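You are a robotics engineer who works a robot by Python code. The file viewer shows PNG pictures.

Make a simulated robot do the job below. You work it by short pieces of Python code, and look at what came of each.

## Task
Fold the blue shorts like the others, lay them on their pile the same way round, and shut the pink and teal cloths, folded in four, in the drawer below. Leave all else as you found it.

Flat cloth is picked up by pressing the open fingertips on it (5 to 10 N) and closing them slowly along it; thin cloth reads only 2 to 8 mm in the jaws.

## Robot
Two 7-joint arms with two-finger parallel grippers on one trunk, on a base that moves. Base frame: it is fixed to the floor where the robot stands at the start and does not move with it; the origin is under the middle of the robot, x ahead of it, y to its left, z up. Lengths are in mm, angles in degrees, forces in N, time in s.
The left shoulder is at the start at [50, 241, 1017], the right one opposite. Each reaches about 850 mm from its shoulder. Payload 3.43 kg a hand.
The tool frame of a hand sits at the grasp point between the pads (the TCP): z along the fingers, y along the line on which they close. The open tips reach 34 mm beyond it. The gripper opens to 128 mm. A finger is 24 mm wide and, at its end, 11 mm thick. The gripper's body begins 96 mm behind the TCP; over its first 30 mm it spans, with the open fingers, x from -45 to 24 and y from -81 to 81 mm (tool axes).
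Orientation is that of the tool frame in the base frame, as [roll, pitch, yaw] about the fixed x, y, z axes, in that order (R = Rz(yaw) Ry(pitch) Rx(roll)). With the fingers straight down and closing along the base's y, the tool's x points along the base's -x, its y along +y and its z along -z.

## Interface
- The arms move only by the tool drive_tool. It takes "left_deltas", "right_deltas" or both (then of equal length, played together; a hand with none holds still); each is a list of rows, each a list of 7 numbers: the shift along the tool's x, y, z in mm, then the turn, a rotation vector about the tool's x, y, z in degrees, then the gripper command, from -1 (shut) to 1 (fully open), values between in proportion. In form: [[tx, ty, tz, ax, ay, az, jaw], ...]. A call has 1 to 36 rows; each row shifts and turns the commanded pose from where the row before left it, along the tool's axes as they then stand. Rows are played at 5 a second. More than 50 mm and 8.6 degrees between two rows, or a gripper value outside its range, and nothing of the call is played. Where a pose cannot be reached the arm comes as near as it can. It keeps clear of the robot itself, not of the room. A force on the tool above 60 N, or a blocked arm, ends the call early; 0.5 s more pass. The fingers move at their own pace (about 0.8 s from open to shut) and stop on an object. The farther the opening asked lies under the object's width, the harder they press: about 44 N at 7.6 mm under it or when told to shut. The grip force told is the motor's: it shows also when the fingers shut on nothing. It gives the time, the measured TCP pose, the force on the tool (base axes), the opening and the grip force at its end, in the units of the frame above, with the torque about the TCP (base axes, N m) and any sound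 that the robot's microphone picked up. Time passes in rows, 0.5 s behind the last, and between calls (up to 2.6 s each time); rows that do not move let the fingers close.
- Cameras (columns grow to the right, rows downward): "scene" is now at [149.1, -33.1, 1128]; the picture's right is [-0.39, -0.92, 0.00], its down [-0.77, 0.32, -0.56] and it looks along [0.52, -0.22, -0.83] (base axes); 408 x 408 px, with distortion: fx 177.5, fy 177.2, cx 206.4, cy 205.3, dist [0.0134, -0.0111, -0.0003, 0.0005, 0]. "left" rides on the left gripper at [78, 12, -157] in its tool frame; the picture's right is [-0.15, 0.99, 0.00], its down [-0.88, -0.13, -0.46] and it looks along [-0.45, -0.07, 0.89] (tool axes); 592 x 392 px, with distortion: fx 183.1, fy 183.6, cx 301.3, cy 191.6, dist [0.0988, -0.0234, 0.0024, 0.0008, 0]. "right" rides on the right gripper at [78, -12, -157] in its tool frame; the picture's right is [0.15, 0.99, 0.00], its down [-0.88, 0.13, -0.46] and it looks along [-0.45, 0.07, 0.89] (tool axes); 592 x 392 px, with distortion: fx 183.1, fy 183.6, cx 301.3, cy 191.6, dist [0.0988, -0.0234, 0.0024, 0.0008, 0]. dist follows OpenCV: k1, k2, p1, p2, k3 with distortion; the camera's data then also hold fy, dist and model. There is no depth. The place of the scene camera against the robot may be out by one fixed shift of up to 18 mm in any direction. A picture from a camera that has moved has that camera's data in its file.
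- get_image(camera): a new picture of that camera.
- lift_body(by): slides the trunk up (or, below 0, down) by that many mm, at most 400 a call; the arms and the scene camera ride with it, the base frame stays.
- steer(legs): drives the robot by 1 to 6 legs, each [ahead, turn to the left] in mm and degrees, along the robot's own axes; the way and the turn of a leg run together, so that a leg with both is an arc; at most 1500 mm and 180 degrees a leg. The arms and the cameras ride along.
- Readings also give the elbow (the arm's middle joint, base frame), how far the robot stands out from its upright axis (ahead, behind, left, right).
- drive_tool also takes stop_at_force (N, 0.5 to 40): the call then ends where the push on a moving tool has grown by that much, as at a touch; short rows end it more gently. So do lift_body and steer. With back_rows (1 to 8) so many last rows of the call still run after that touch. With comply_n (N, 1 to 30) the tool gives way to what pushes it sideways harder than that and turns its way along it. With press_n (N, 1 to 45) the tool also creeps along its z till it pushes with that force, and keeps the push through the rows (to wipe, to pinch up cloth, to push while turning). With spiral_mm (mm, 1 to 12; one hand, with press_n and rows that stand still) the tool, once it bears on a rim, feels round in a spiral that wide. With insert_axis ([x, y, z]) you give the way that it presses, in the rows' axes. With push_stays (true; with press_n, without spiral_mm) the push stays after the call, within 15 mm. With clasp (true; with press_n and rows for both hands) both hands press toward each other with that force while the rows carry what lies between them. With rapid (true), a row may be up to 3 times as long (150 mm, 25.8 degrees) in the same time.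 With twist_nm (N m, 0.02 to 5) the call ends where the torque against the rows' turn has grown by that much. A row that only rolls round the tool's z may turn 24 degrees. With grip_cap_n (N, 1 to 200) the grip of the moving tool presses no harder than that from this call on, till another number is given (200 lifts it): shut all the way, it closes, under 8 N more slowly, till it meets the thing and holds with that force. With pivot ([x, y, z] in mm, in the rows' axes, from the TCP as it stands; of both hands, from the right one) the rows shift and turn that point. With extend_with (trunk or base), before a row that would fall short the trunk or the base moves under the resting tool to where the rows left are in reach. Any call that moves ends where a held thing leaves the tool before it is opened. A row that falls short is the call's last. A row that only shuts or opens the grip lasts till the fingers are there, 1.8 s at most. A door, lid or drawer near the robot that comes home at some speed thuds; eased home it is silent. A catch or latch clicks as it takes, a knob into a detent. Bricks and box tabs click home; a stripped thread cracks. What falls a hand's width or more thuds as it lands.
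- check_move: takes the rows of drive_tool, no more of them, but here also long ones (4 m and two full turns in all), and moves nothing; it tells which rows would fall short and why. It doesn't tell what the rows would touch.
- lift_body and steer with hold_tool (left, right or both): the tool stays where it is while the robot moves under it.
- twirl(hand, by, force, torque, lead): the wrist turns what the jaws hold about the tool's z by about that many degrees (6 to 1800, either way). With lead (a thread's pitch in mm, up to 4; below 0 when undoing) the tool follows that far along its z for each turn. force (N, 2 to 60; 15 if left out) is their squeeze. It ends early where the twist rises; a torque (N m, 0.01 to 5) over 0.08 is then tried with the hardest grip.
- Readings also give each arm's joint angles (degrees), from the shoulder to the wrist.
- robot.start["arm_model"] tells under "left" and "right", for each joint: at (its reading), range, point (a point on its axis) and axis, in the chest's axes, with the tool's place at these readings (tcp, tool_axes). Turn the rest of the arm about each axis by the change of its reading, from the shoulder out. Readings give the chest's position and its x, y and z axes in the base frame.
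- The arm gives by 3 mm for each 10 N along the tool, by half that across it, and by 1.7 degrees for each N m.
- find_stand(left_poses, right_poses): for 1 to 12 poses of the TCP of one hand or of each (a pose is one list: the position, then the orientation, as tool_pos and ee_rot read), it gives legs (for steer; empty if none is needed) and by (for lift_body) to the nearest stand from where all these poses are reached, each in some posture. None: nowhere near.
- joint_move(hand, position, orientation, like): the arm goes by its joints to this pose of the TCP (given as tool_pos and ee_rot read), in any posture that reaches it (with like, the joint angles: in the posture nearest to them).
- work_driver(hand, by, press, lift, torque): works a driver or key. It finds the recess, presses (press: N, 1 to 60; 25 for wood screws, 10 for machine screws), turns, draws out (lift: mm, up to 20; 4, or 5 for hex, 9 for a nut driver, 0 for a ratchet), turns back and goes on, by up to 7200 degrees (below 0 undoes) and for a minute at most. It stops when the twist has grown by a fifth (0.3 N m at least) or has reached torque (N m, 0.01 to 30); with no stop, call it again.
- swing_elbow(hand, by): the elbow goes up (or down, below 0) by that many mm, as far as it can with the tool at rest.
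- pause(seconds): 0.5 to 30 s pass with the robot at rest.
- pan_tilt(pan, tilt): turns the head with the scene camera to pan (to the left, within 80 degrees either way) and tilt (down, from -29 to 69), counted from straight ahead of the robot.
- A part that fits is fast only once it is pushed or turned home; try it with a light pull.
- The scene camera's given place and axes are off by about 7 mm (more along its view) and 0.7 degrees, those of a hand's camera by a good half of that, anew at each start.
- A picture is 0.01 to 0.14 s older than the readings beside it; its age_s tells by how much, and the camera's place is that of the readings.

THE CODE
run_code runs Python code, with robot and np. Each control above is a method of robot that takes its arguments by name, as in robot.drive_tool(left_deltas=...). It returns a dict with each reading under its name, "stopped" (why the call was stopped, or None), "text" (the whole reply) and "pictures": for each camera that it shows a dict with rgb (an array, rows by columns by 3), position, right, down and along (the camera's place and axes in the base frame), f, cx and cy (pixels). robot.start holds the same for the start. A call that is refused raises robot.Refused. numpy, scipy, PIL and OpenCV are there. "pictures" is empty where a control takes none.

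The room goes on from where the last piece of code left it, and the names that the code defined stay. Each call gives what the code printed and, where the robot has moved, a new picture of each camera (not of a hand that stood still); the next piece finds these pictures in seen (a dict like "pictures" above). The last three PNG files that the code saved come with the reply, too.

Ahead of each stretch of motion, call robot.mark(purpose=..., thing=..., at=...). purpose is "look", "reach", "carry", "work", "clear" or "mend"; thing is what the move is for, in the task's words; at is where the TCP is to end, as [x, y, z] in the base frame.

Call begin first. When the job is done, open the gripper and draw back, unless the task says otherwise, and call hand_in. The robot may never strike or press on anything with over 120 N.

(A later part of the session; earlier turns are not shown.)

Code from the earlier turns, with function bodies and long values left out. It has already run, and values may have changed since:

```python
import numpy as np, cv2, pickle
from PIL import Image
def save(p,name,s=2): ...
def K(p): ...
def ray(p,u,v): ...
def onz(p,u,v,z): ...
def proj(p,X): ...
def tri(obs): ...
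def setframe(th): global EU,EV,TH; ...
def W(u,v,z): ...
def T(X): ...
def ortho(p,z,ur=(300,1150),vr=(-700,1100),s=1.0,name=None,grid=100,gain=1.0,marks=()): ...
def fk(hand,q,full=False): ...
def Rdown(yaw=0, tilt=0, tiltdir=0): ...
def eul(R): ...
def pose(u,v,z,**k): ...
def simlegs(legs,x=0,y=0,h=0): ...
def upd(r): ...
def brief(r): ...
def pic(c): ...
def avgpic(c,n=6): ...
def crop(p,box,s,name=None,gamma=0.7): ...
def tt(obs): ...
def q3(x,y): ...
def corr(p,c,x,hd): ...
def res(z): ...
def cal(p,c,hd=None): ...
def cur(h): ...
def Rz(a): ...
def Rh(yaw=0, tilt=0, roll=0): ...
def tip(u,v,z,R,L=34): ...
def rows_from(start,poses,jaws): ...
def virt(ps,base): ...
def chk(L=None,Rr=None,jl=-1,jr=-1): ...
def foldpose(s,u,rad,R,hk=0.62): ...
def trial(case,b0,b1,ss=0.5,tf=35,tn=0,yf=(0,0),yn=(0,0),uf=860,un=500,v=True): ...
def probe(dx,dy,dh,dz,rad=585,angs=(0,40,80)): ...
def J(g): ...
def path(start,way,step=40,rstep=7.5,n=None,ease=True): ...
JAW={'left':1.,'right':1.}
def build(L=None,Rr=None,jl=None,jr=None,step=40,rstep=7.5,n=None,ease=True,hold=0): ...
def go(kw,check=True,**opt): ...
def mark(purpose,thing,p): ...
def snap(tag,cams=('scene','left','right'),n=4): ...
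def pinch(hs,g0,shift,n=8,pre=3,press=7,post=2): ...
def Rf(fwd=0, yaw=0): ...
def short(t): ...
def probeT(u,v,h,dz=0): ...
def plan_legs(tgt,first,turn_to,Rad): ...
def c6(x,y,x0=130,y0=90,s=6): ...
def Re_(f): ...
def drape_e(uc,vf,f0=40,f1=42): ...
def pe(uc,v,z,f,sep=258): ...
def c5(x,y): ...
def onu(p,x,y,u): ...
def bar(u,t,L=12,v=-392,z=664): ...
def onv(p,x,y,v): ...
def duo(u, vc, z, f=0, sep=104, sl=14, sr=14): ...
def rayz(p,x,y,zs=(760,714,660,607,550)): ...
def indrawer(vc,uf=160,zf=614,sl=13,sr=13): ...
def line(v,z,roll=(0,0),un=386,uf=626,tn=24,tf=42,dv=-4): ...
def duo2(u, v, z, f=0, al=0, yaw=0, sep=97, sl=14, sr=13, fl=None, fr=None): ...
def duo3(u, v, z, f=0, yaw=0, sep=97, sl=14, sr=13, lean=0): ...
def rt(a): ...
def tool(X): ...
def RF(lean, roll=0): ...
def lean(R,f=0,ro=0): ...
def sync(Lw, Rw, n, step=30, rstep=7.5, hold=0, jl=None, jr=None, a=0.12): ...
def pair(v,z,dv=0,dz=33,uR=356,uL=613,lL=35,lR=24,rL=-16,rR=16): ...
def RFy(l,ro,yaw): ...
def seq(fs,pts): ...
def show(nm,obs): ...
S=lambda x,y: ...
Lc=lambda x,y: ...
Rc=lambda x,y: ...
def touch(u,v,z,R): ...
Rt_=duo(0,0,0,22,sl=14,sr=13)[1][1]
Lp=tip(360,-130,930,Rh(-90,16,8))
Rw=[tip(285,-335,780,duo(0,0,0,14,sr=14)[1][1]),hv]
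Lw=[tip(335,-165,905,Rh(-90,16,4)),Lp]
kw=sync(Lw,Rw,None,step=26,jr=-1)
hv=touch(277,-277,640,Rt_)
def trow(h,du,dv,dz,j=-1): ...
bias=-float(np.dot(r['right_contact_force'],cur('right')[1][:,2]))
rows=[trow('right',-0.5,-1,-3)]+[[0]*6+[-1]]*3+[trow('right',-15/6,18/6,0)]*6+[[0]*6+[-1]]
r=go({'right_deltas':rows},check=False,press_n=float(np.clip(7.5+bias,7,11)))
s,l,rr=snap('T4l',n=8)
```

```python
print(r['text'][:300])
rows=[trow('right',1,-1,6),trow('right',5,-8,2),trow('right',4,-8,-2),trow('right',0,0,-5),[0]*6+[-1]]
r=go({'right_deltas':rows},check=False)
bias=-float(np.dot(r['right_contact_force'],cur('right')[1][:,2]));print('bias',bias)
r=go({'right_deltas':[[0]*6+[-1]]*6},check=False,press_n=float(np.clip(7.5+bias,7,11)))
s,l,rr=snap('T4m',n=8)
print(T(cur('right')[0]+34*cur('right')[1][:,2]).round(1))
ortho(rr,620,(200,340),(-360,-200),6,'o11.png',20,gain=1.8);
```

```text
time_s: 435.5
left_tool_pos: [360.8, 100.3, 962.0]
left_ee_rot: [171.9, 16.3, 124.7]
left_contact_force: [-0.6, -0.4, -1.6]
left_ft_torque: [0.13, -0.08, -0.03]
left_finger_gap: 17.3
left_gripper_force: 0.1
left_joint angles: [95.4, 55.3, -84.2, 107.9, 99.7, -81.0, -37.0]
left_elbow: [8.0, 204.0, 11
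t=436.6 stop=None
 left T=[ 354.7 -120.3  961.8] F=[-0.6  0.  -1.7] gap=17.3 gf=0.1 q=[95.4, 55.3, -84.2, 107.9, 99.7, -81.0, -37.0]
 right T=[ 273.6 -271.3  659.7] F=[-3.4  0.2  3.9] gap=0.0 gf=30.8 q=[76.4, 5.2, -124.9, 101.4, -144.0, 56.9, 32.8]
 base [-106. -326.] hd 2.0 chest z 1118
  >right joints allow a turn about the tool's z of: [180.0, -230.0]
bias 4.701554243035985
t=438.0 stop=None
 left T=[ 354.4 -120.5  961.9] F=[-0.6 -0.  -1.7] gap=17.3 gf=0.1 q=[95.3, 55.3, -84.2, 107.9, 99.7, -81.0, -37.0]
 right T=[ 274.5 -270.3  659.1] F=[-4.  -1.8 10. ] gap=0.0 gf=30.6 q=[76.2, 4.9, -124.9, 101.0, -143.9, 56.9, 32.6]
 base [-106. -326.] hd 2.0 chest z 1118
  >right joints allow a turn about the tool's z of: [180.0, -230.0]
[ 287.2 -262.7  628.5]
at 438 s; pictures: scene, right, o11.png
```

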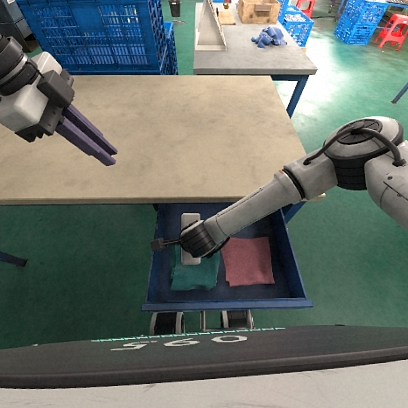

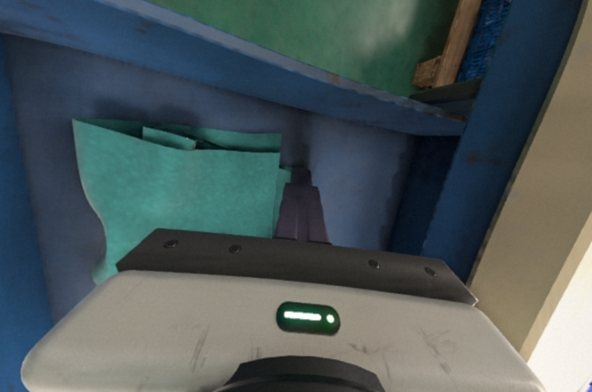

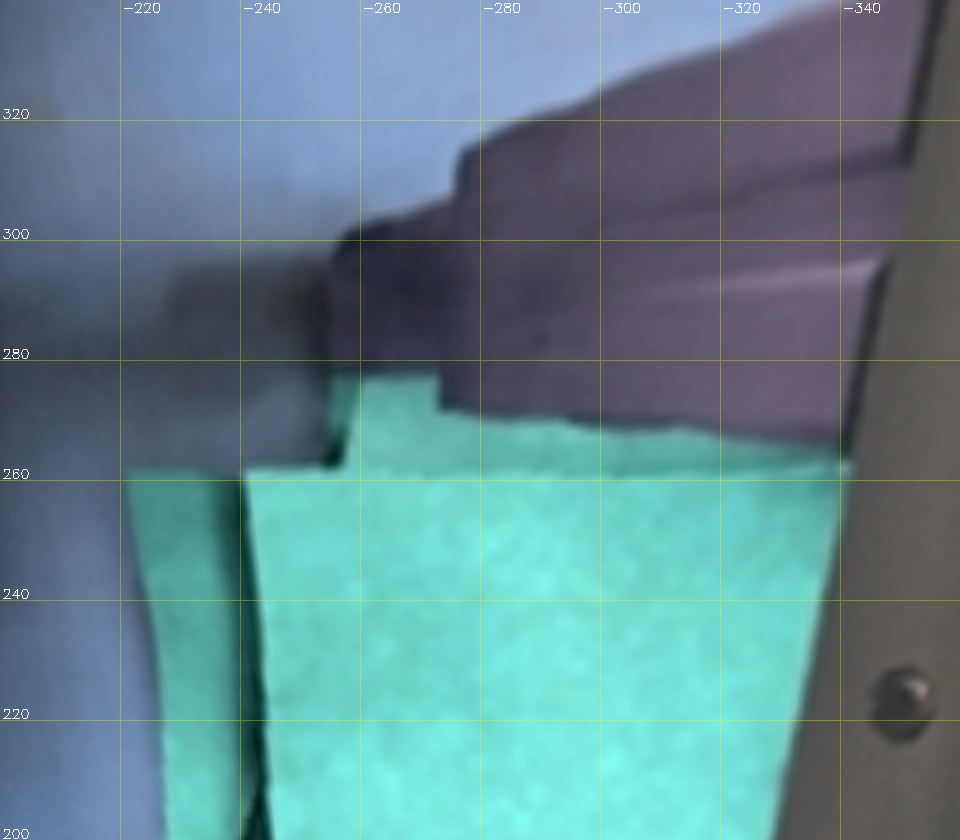

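```python
rows=[[0]*6+[-1]]*2+[trow('right',-15/7,19/7,0)]*7+[[0]*6+[-1]]
r=go({'right_deltas':rows},check=False,press_n=11)
s,l,rr=snap('T4n',n=8)
print(T(cur('right')[0]+34*cur('right')[1][:,2]).round(1))
ortho(rr,620,(100,340),(-400,-200),4,'o11.png',20,gain=1.8);
```

```text
t=440.2 stop=None
 left T=[ 354.4 -120.6  962. ] F=[-0.6 -0.  -1.7] gap=17.3 gf=0.0 q=[95.3, 55.3, -84.2, 107.9, 99.7, -81.0, -37.0]
 right T=[ 261.6 -251.7  658.9] F=[-1.9 -2.4 10.5] gap=0.0 gf=30.7 q=[74.7, 1.8, -124.0, 99.9, -144.0, 59.5, 33.6]
 base [-106. -326.] hd 2.0 chest z 1118
  >right joints allow a turn about the tool's z of: [180.0, -80.0]
[ 274.4 -244.1  628.3]
at 440 s; pictures: scene, right, o11.png
```

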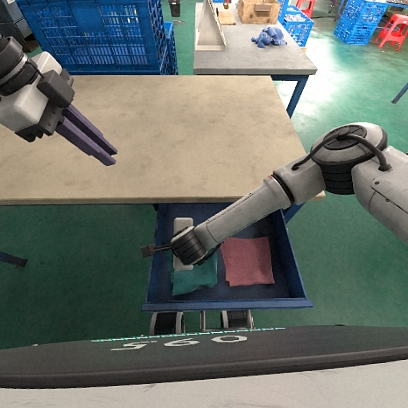

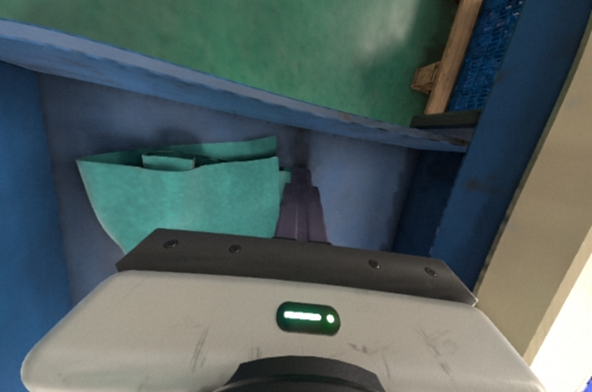

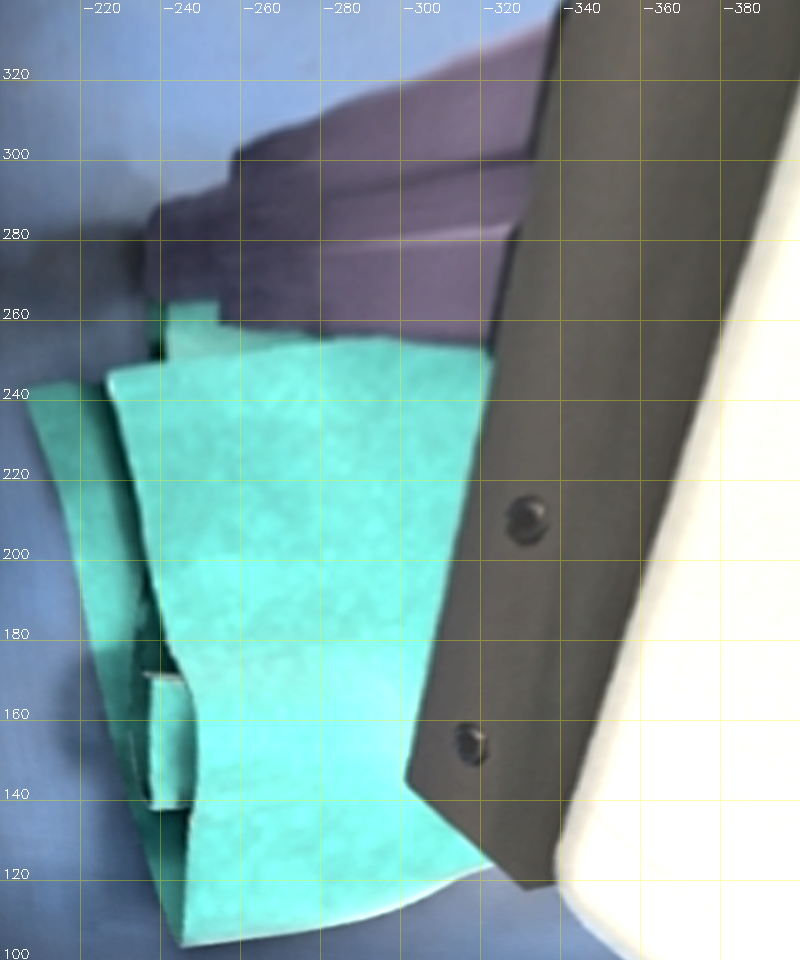

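```python
rows=[[0]*6+[-1]]*1+[trow('right',-31/8,6/8,0)]*8+[[0]*6+[-1]]
print(short(robot.check_move(right_deltas=rows)['text']))
r=go({'right_deltas':rows},check=True,press_n=11)
s,l,rr=snap('T4o',n=8)
print(T(cur('right')[0]+34*cur('right')[1][:,2]).round(1))
ortho(rr,620,(70,310),(-380,-180),4,'o11.png',20,gain=1.8);crop(rr,(60,100,340,270),4,'c.png',0.55);
```

```text
every row is in reach
t=442.4 stop=None
 left T=[ 354.2 -120.6  962.2] F=[-0.7  0.1 -1.7] gap=17.3 gf=0.2 q=[95.3, 55.3, -84.2, 107.9, 99.7, -81.0, -37.0]
 right T=[ 233.3 -243.1  658.8] F=[ 2.8 -2.1 17.9] gap=0.0 gf=30.8 q=[72.5, -0.3, -123.9, 102.2, -146.7, 64.0, 37.0]
 base [-106. -326.] hd 2.0 chest z 1118
  >right joints allow a turn about the tool's z of: [170.0, -70.0]
[ 246.3 -235.4  628.4]
at 442 s; pictures: scene, right, o11.png, c.png
```

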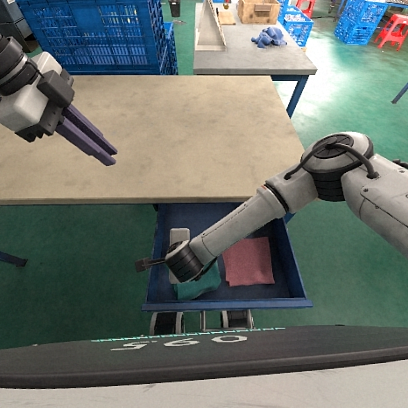

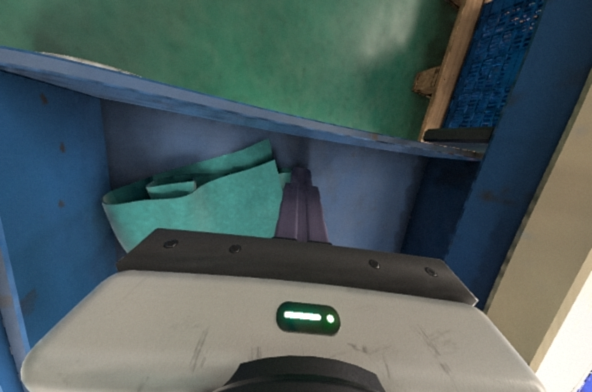

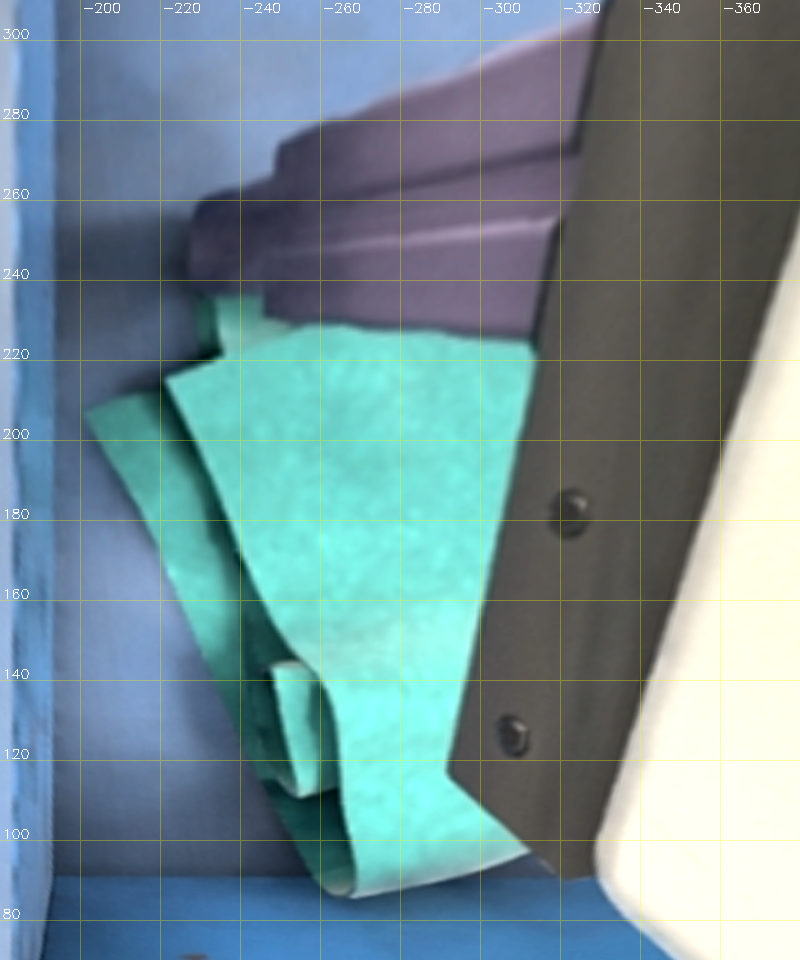

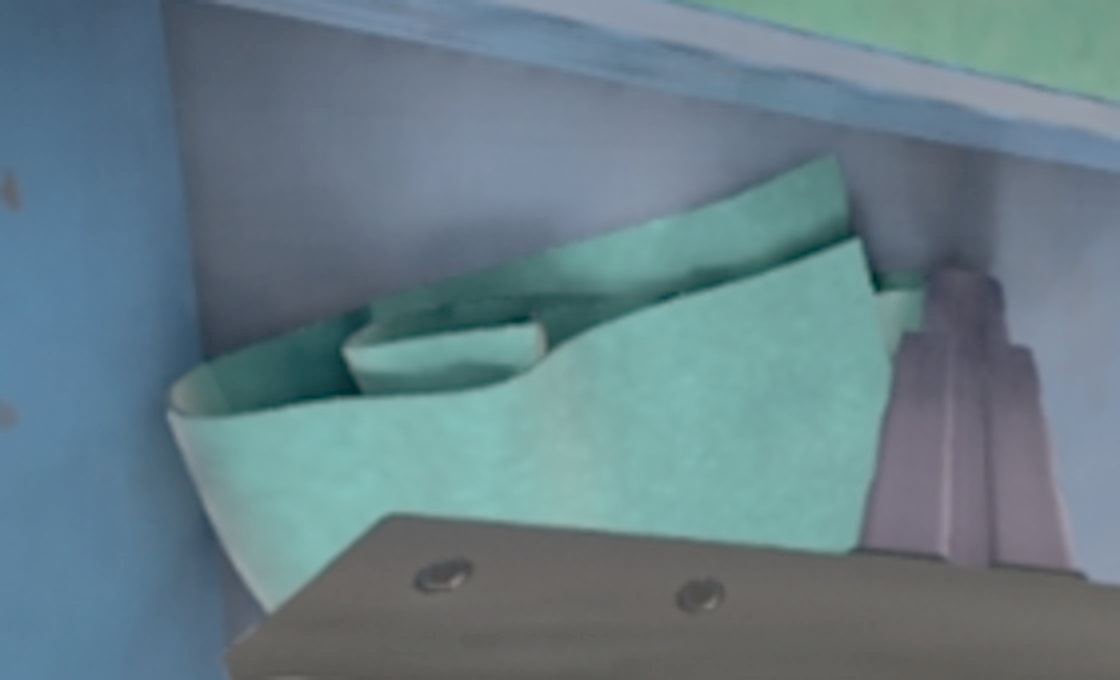

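```python
rows=[[0]*6+[-1]]*1+[trow('right',-18/6,-9/6,0)]*6+[[0]*6+[-1]]
r=go({'right_deltas':rows},check=True,press_n=10)
s,l,rr=snap('T4p',n=8)
print(T(cur('right')[0]+34*cur('right')[1][:,2]).round(1))
ortho(rr,620,(70,310),(-380,-180),4,'o11.png',20,gain=1.8);crop(rr,(60,100,340,270),4,'c.png',0.55);crop(s,(140,220,310,315),7,'a.png',0.5);
```

```text
t=444.2 stop=None
 left T=[ 354.3 -120.5  962.1] F=[-0.7  0.1 -1.7] gap=17.3 gf=0.1 q=[95.3, 55.3, -84.2, 107.9, 99.7, -81.0, -37.0]
 right T=[ 214.1 -250.5  658.9] F=[ 0.6  1.3 15.2] gap=0.0 gf=31.0 q=[71.5, 0.5, -124.5, 105.7, -149.1, 66.4, 39.4]
 base [-106. -326.] hd 2.0 chest z 1118
  >right joints allow a turn about the tool's z of: [160.0, -70.0]
[ 227.1 -242.6  628.5]
at 444 s; pictures: scene, right, o11.png, c.png, a.png
```

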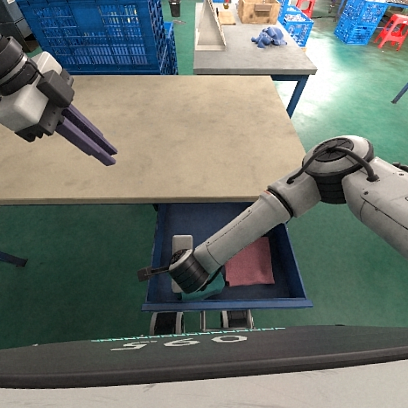

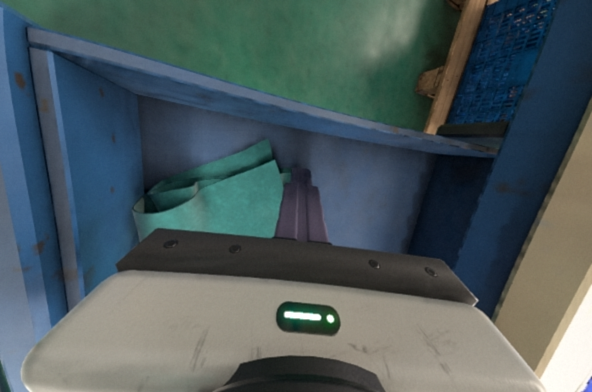

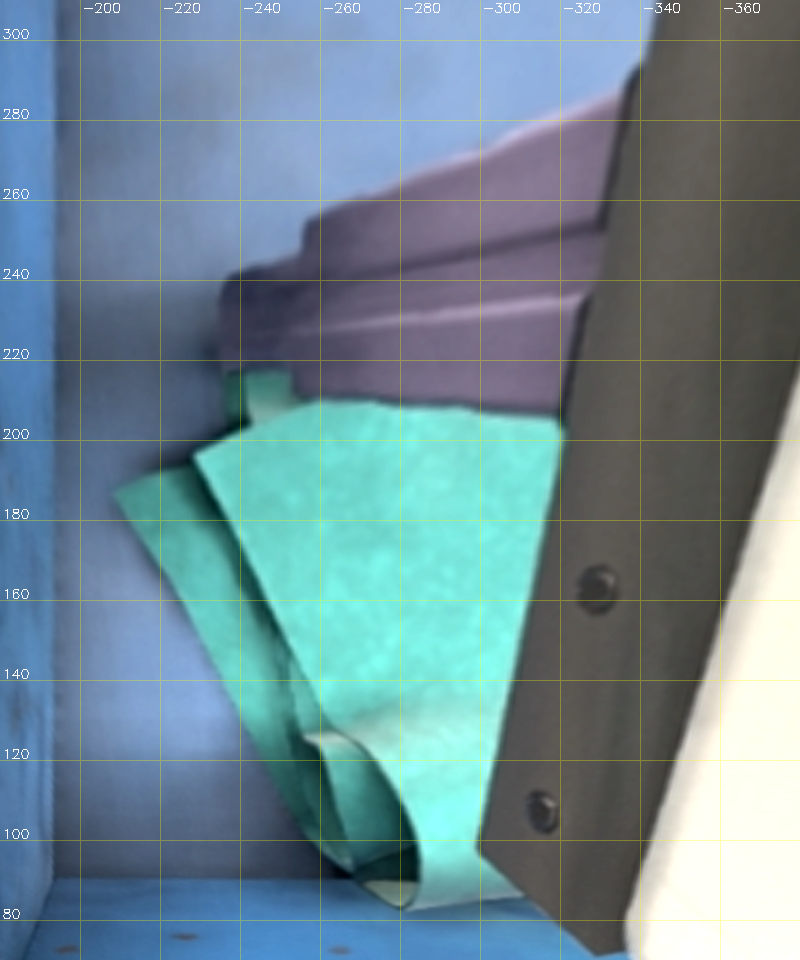

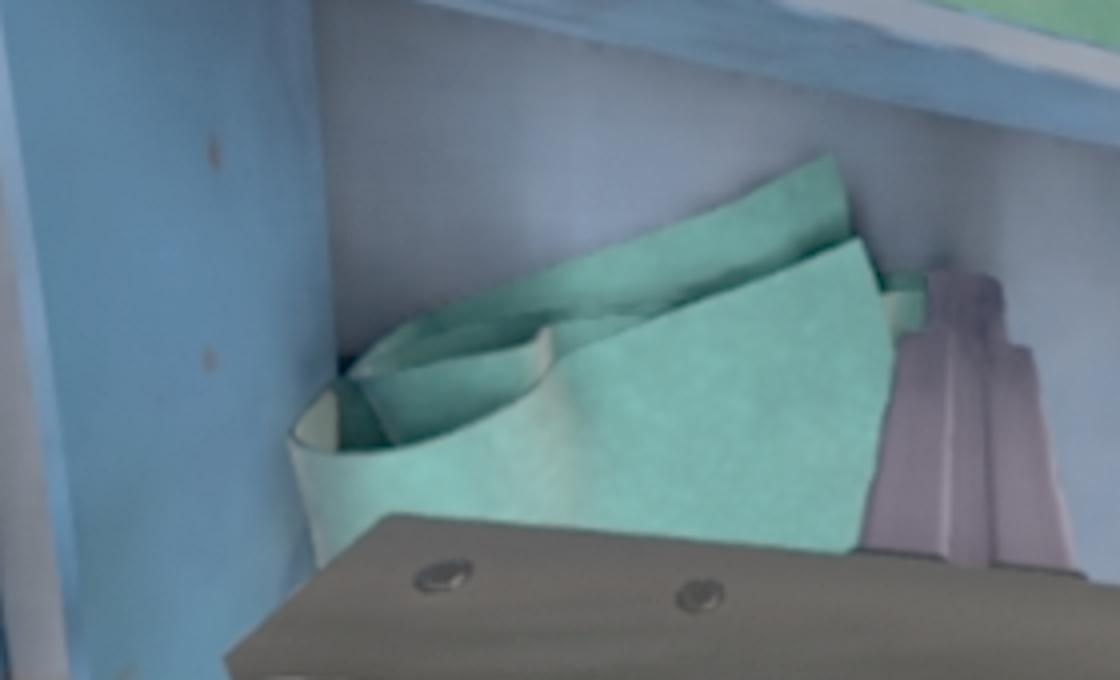

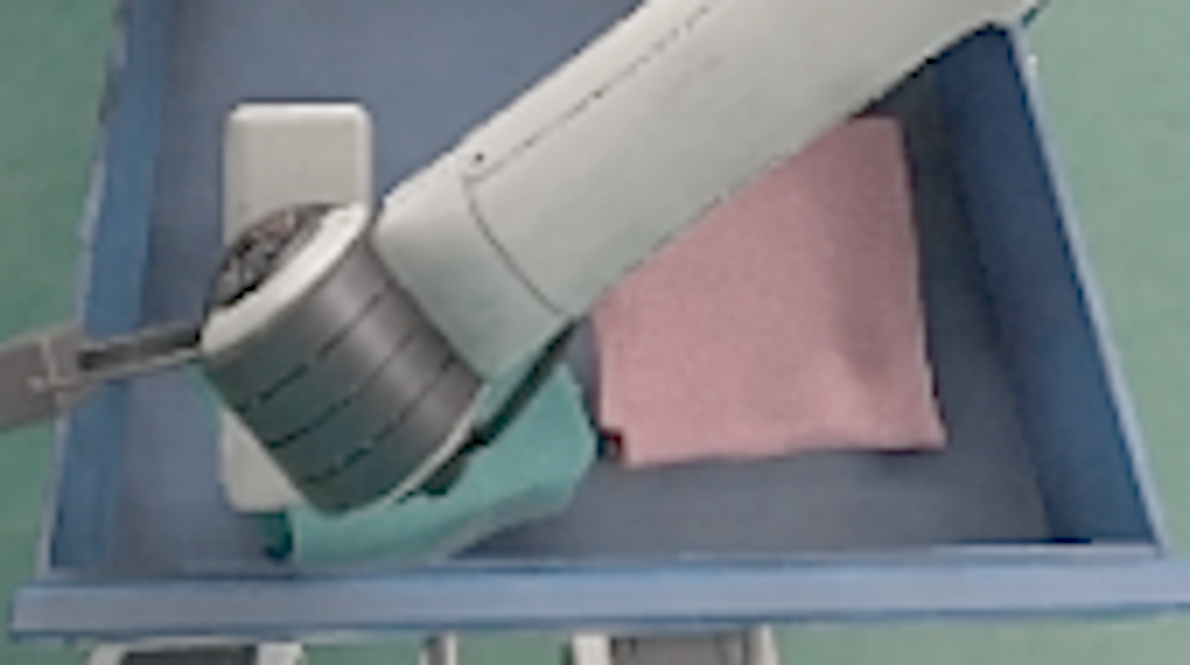

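```python
mark('mend','teal cloth',touch(281,-268,623,Rt_))
rows=[[0]*6+[-1]]+[trow('right',6,2.5,0)]*3+[trow('right',42/6,-24/6,0)]*6+[[0]*6+[-1]]
r=go({'right_deltas':rows},check=True,press_n=9)
print(T(cur('right')[0]+34*cur('right')[1][:,2]).round(1))
Rw=[tip(284,-262,665,Rt_),tip(270,-330,790,duo(0,0,0,12,sr=14)[1][1]),tip(250,-392,830,Rh(-90,-10,0))]
mark('clear','teal cloth',Rw[-1])
r=go(build(None,Rw,jr=J(28),step=28))
s,l,rr=snap('T4q',n=12)
crop(s,(140,200,310,310),7,'a.png',0.5)
b=ortho(l,624,(80,340),(-600,-180),2.2,None,50,gain=1.6);c=ortho(rr,624,(80,340),(-600,-180),2.2,None,50,gain=1.4)
Image.fromarray(np.hstack([b,c])).save('o10.png')
```

```text
t=446.9 stop=None
 left T=[ 354.6 -120.3  962. ] F=[-0.3  0.2 -2. ] gap=17.3 gf=0.1 q=[95.4, 55.3, -84.2, 107.9, 99.7, -81.0, -37.0]
 right T=[ 268.6 -271.7  659.3] F=[-3.5 -0.3  4.7] gap=0.0 gf=30.9 q=[75.0, 5.9, -123.7, 102.0, -144.8, 58.4, 32.0]
 base [-106. -326.] hd 2.0 chest z 1118
  >right joints allow a turn about the tool's z of: [180.0, -230.0]
[ 281.1 -264.   628.7]
t=449.7 stop=None
 left T=[ 354.9 -120.2  961.7] F=[-1.1 -0.1 -1.7] gap=17.3 gf=0.1 q=[95.4, 55.3, -84.2, 107.9, 99.7, -81.0, -37.0]
 right T=[ 250.5 -397.4  863. ] F=[-2.6  0.2  1. ] gap=28.1 gf=0.1 q=[104.0, 35.9, -109.7, 123.0, -85.7, 64.4, -4.1]
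 base [-106. -326.] hd 2.0 chest z 1118
  >right joints allow a turn about the tool's z of: [190.0, -160.0]
at 450 s; pictures: scene, right, a.png, o10.png
```

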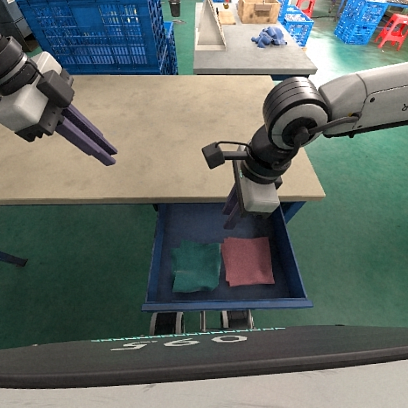

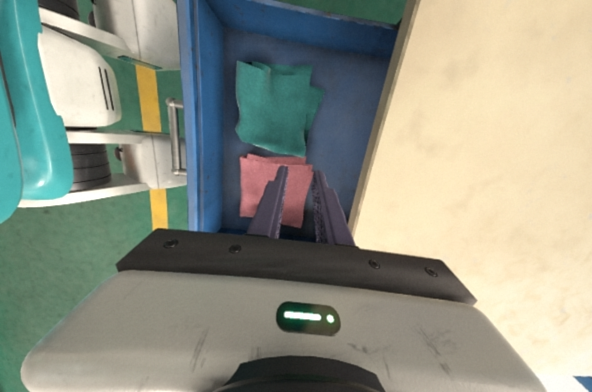

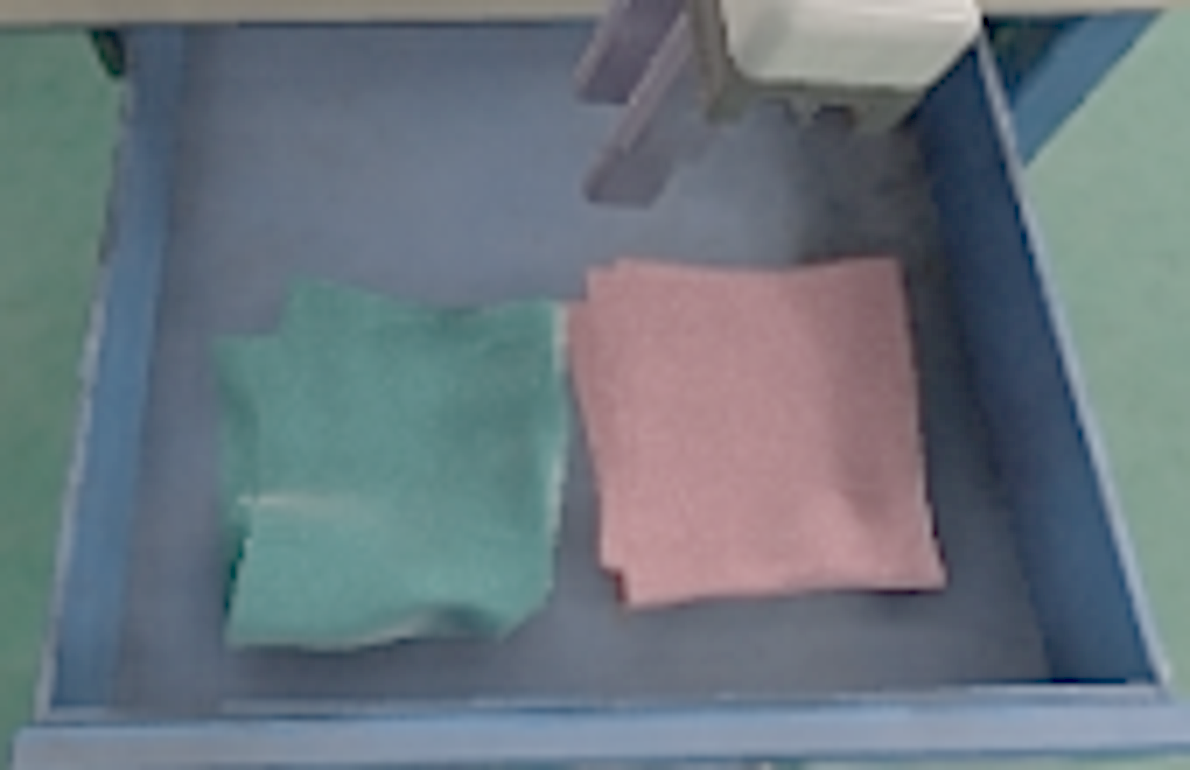

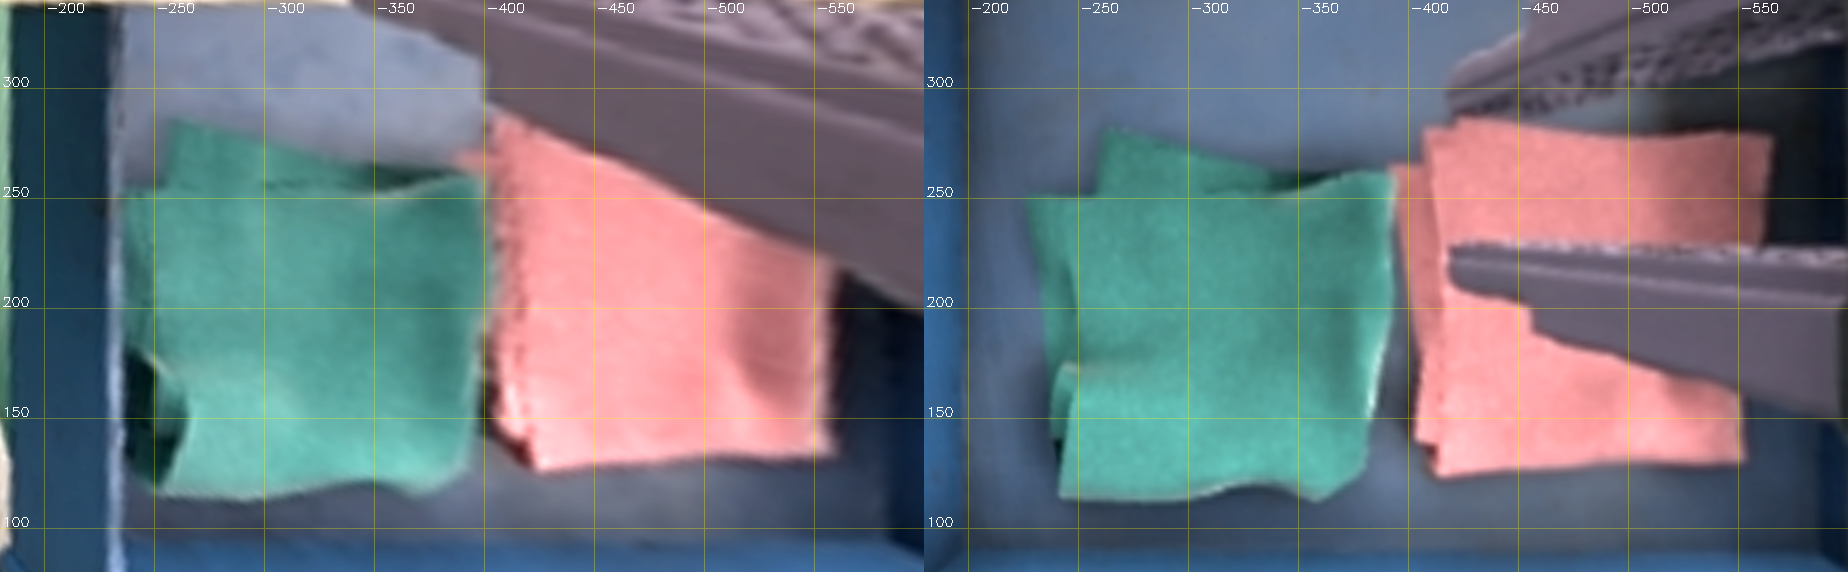

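```python
crop(l,(175,120,275,220),10,'b.png',0.5);crop(rr,(225,50,335,165),9,'c.png',0.6)
for nm,p in(('s',s),('l',l),('r',rr)): print(nm,T(p['position']).round(0))
```

```text
s [  55. -331. 1208.]
l [ 3.440e+02 -1.000e+00  1.091e+03]
r [ 238. -348. 1031.]
at 450 s; pictures: b.png, c.png
```

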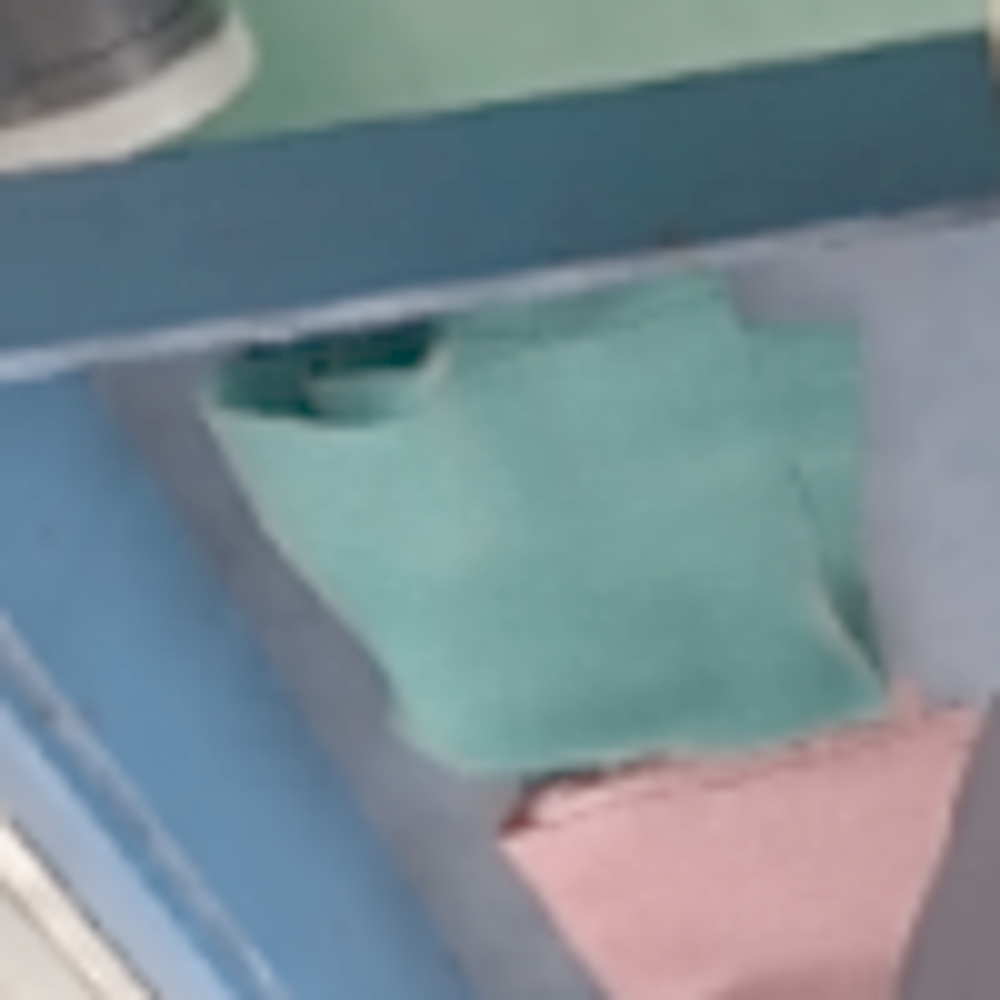

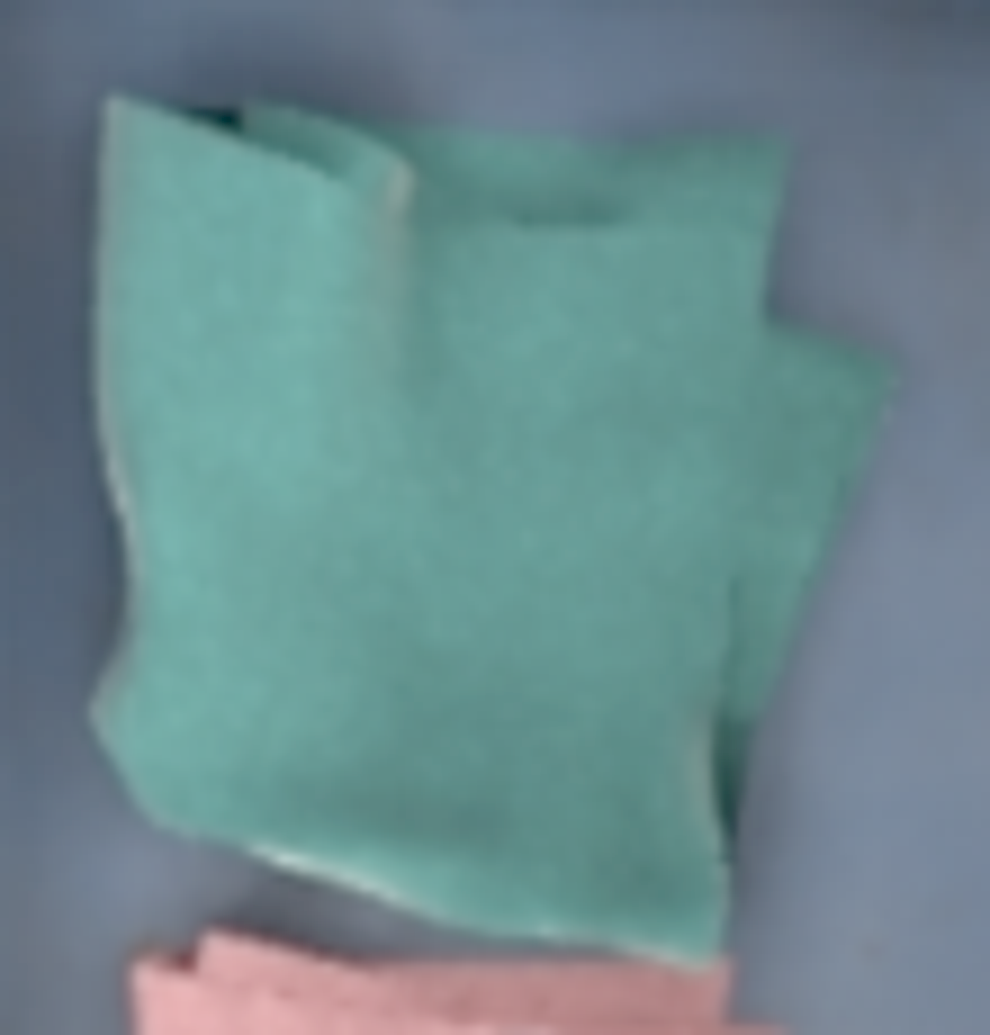

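```python
Lc=lambda x,y:(l,*c6(x,y,175,120,10));Rc=lambda x,y:(rr,*c6(x,y,225,50,9))
for nm,o in [('outer fold',[Lc(200,405),Rc(110,95)]),('top',[Lc(325,425),Rc(245,135)]),('top2',[Lc(400,413),Rc(345,180)]),('inner',[Lc(860,325),Rc(900,368)]),('loop front',[Lc(305,385),Rc(243,103)])]:
    print(nm,tt(o))
b=(-172,-328,2.0)
app=[tip(120,-430,805,Rh(-90,-10,-14)),tip(22,-400,734,Rh(-90,-6,-14)),tip(19,-394,680,Rf(-6)),bar(20,0),bar(100,12),bar(200,23),bar(270,30),bar(303,30)]
print('backed',short(chk(None,virt([cur('right')]+app,b))['text']))
print('here',short(chk(None,app)['text']))
# handle and front now
print('bar',[T(onz(rr,x,y,664)).round(0).tolist() for x,y in((172,100),(175,135),(178,172))])
print(r['text'][-330:])
```

```text
outer fold (array([ 119.8, -244.6,  636.2]), [[-0.6, 0.1], [0.8, 0.5]])
top (array([ 149.1, -249.7,  647.1]), [[-1.0, 0.1], [1.3, 0.7]])
top2 (array([ 166.8, -252.2,  642.5]), [[-0.6, 0.0], [0.8, 0.4]])
inner (array([ 284.1, -261.8,  618.8]), [[-0.5, -0.1], [0.6, 0.3]])
loop front (array([ 146.2, -242.3,  638.6]), [[-0.9, 0.1], [1.1, 0.6]])
backed every row is in reach
here [('right', '2, 3, 4, 5 ', "the arm would meet the robot's body", '60.0')]
bar [[22.0, -328.0, 664.0], [22.0, -385.0, 664.0], [23.0, -454.0, 664.0]]
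a turn about the tool's z of: [190.0, -160.0]
trunk travel left (down, up): [-290.0, 111.0]
robot x, y, heading: [96.2, -329.6, 36.3]
stands out: [520.0, 280.0, 550.0, 470.0]
chest position: [98.0, -330.4, 1118.3]
chest axes: [[0.8078, 0.5894, -0.0001], [-0.5894, 0.8078, -0.0001], [0.0, 0.0002, 1.0]]
head pan, tilt: [-2.9, 58.0]
at 450 s; pictures: scene
```

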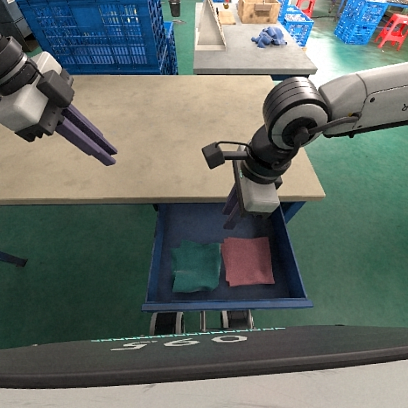

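```python
Rp=duo(0,0,0,0,sr=8)[1][1]
Rw=[tip(180,-300,745,Rp),tip(147,-262,662,Rp)]
mark('mend','teal cloth',tip(147,-262,630,Rp))
r=go(build(None,Rw,step=28))
if r is not None:
    j=JAW['right']
    rows=[trow('right',0,0,-5,j)]*8+[trow('right',0,0,12,j),trow('right',0,-2,22,j)]
    r=go({'right_deltas':rows},check=True,stop_at_force=9,back_rows=2)
    print(r['text'][-400:])
    s,l,rr=snap('T4r',n=10)
    crop(l,(175,120,275,220),10,'b.png',0.5);crop(rr,(240,90,440,240),5,'c.png',0.6)
```

```text
t=452.4 stop=None
 left T=[ 354.8 -120.1  961.6] F=[ 0.  -0.1 -0.4] gap=17.3 gf=0.1 q=[95.4, 55.3, -84.2, 107.9, 99.7, -81.0, -37.1]
 right T=[ 148.3 -265.9  695. ] F=[-3.  -0.1  2.2] gap=28.1 gf=0.1 q=[81.6, 0.8, -120.5, 109.9, -114.2, 57.9, 30.0]
 base [-106. -326.] hd 2.0 chest z 1118
  >right joints allow a turn about the tool's z of: [190.0, -150.0]
t=455.5 stop=None
 left T=[ 354.8 -120.1  961.6] F=[ 0.7 -0.6  0.3] gap=17.3 gf=0.1 q=[95.2, 55.4, -84.2, 108.0, 99.6, -80.9, -37.1]
 right T=[ 147.8 -268.7  680.6] F=[-1.2  0.5  0. ] gap=28.1 gf=0.1 q=[79.9, 0.7, -122.2, 108.5, -116.1, 56.7, 30.1]
 base [-106. -326.] hd 2.0 chest z 1119
  >right joints allow a turn about the tool's z of: [190.0, -140.0]
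  >a touch in row 9; it went on from row 10
 -306.0, 1054.0]
right joints allow a turn about the tool's z of: [190.0, -140.0]
a touch in row 9; it went on from row 10
trunk travel left (down, up): [-289.0, 112.0]
robot x, y, heading: [96.2, -329.6, 36.3]
stands out: [520.0, 280.0, 550.0, 300.0]
chest position: [98.0, -330.5, 1119.1]
chest axes: [[0.8078, 0.5894, -0.0001], [-0.5894, 0.8078, 0.0], [0.0, 0.0, 1.0]]
head pan, tilt: [-2.9, 58.0]
at 455 s; pictures: scene, right, b.png, c.png
```

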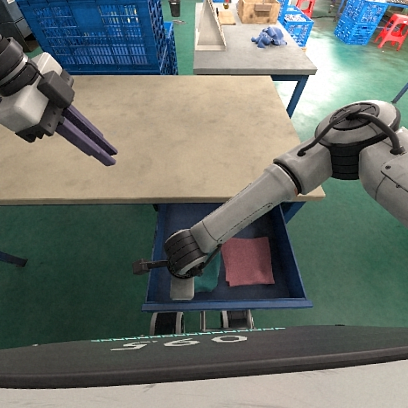

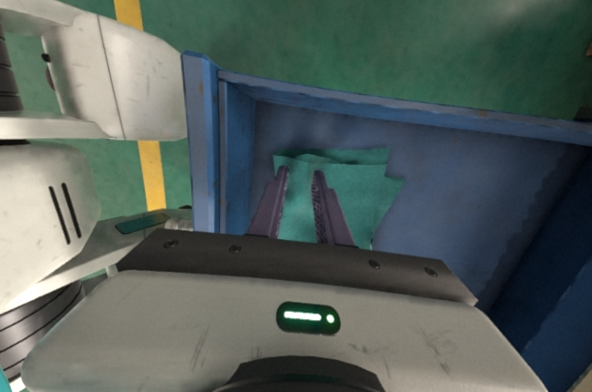

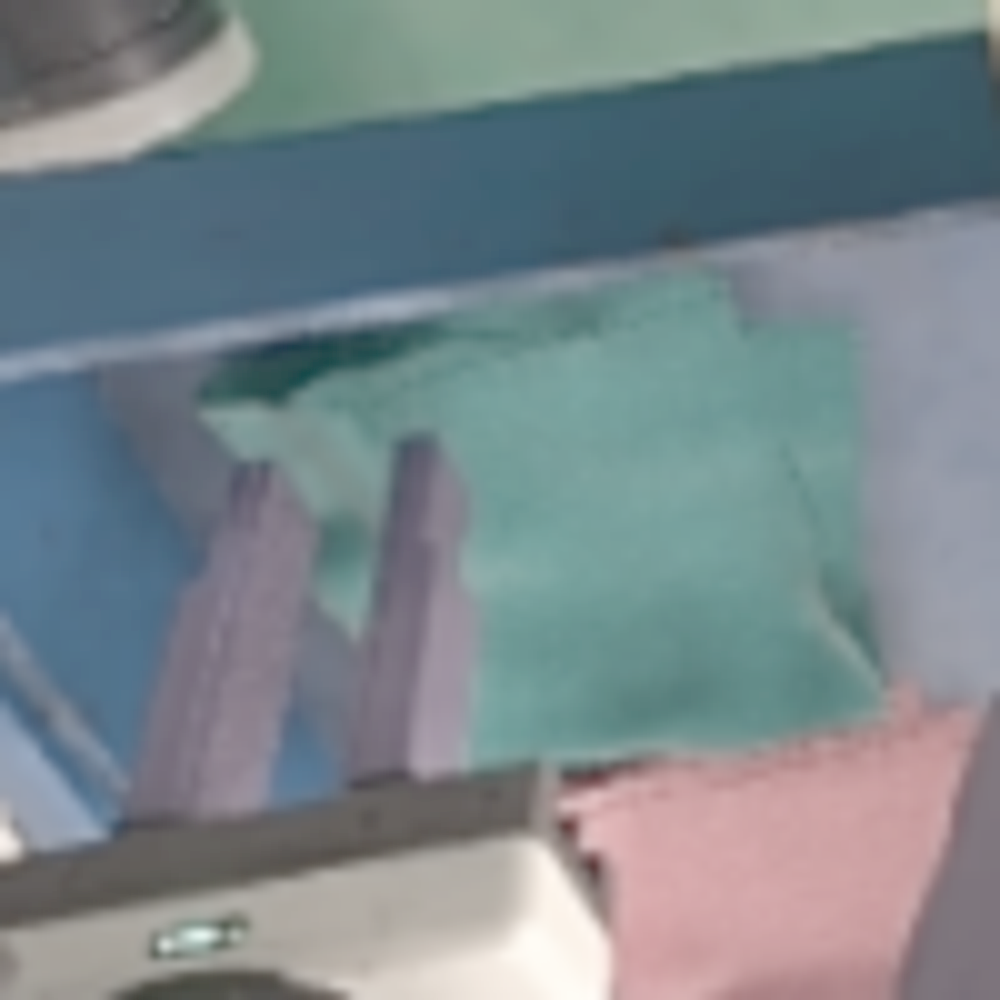

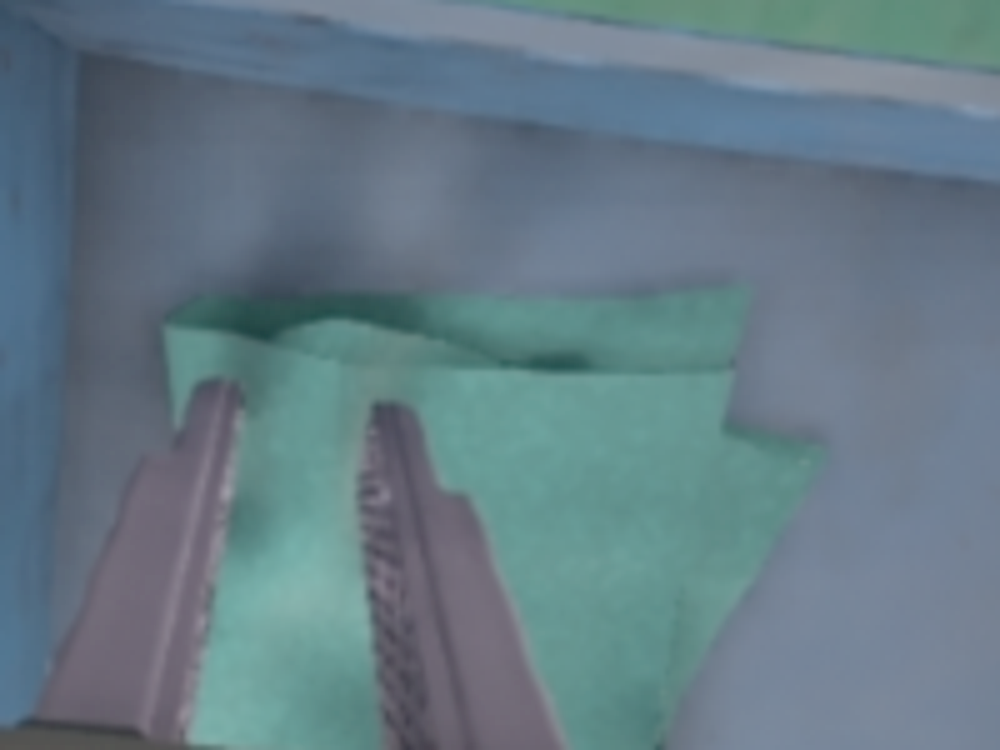

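```python
Rw=[tip(155,-290,730,Rp),tip(186,-428,805,Rh(-90,-10,-12))]
mark('clear','teal cloth',Rw[-1])
r=go(build(None,Rw,step=30))
if r is not None:
    s,l,rr=snap('T4s',n=12)
    b_=ortho(l,624,(80,340),(-600,-180),2.2,None,50,gain=1.6);c=ortho(rr,624,(80,340),(-600,-180),2.2,None,50,gain=1.4)
    Image.fromarray(np.hstack([b_,c])).save('o10.png')
    mark('reach','drawer handle',bar(21,0))
    r=brief(robot.steer(legs=[[-66,0]]))
    s,l,rr=snap('T4t',n=10)
    crop(s,(130,190,320,320),6,'a.png',0.5)
    ortho(rr,664,(-40,160),(-500,-280),4,'o11.png',20,gain=1.3)
    print(T(cur('right')[0]+34*cur('right')[1][:,2]).round(1))
```

```text
t=458.0 stop=None
 left T=[ 354.8 -120.   961.6] F=[-1.  -0.2 -0.1] gap=17.3 gf=0.1 q=[95.4, 55.4, -84.2, 107.9, 99.7, -81.0, -37.1]
 right T=[ 192.  -433.6  838.3] F=[-2.5  0.8  0.6] gap=28.1 gf=0.1 q=[99.3, 43.5, -111.4, 127.4, -79.9, 65.6, -10.8]
 base [-106. -326.] hd 2.0 chest z 1118
  >right joints allow a turn about the tool's z of: [200.0, -160.0]
t=459.3 stop=None
 left T=[ 288.9 -122.2  961.7] F=[-1.6  0.3 -0.5] gap=17.3 gf=0.2 q=[95.4, 55.4, -84.2, 107.9, 99.7, -81.0, -37.1]
 right T=[ 126.1 -435.5  838.1] F=[-3.   0.5  1.3] gap=28.1 gf=0.1 q=[99.3, 43.4, -111.4, 127.3, -80.0, 65.5, -10.7]
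 base [-169. -331.] hd 1.7 chest z 1118
[ 119.3 -429.6  805.3]
at 459 s; pictures: scene, right, left, o10.png, a.png, o11.png
```

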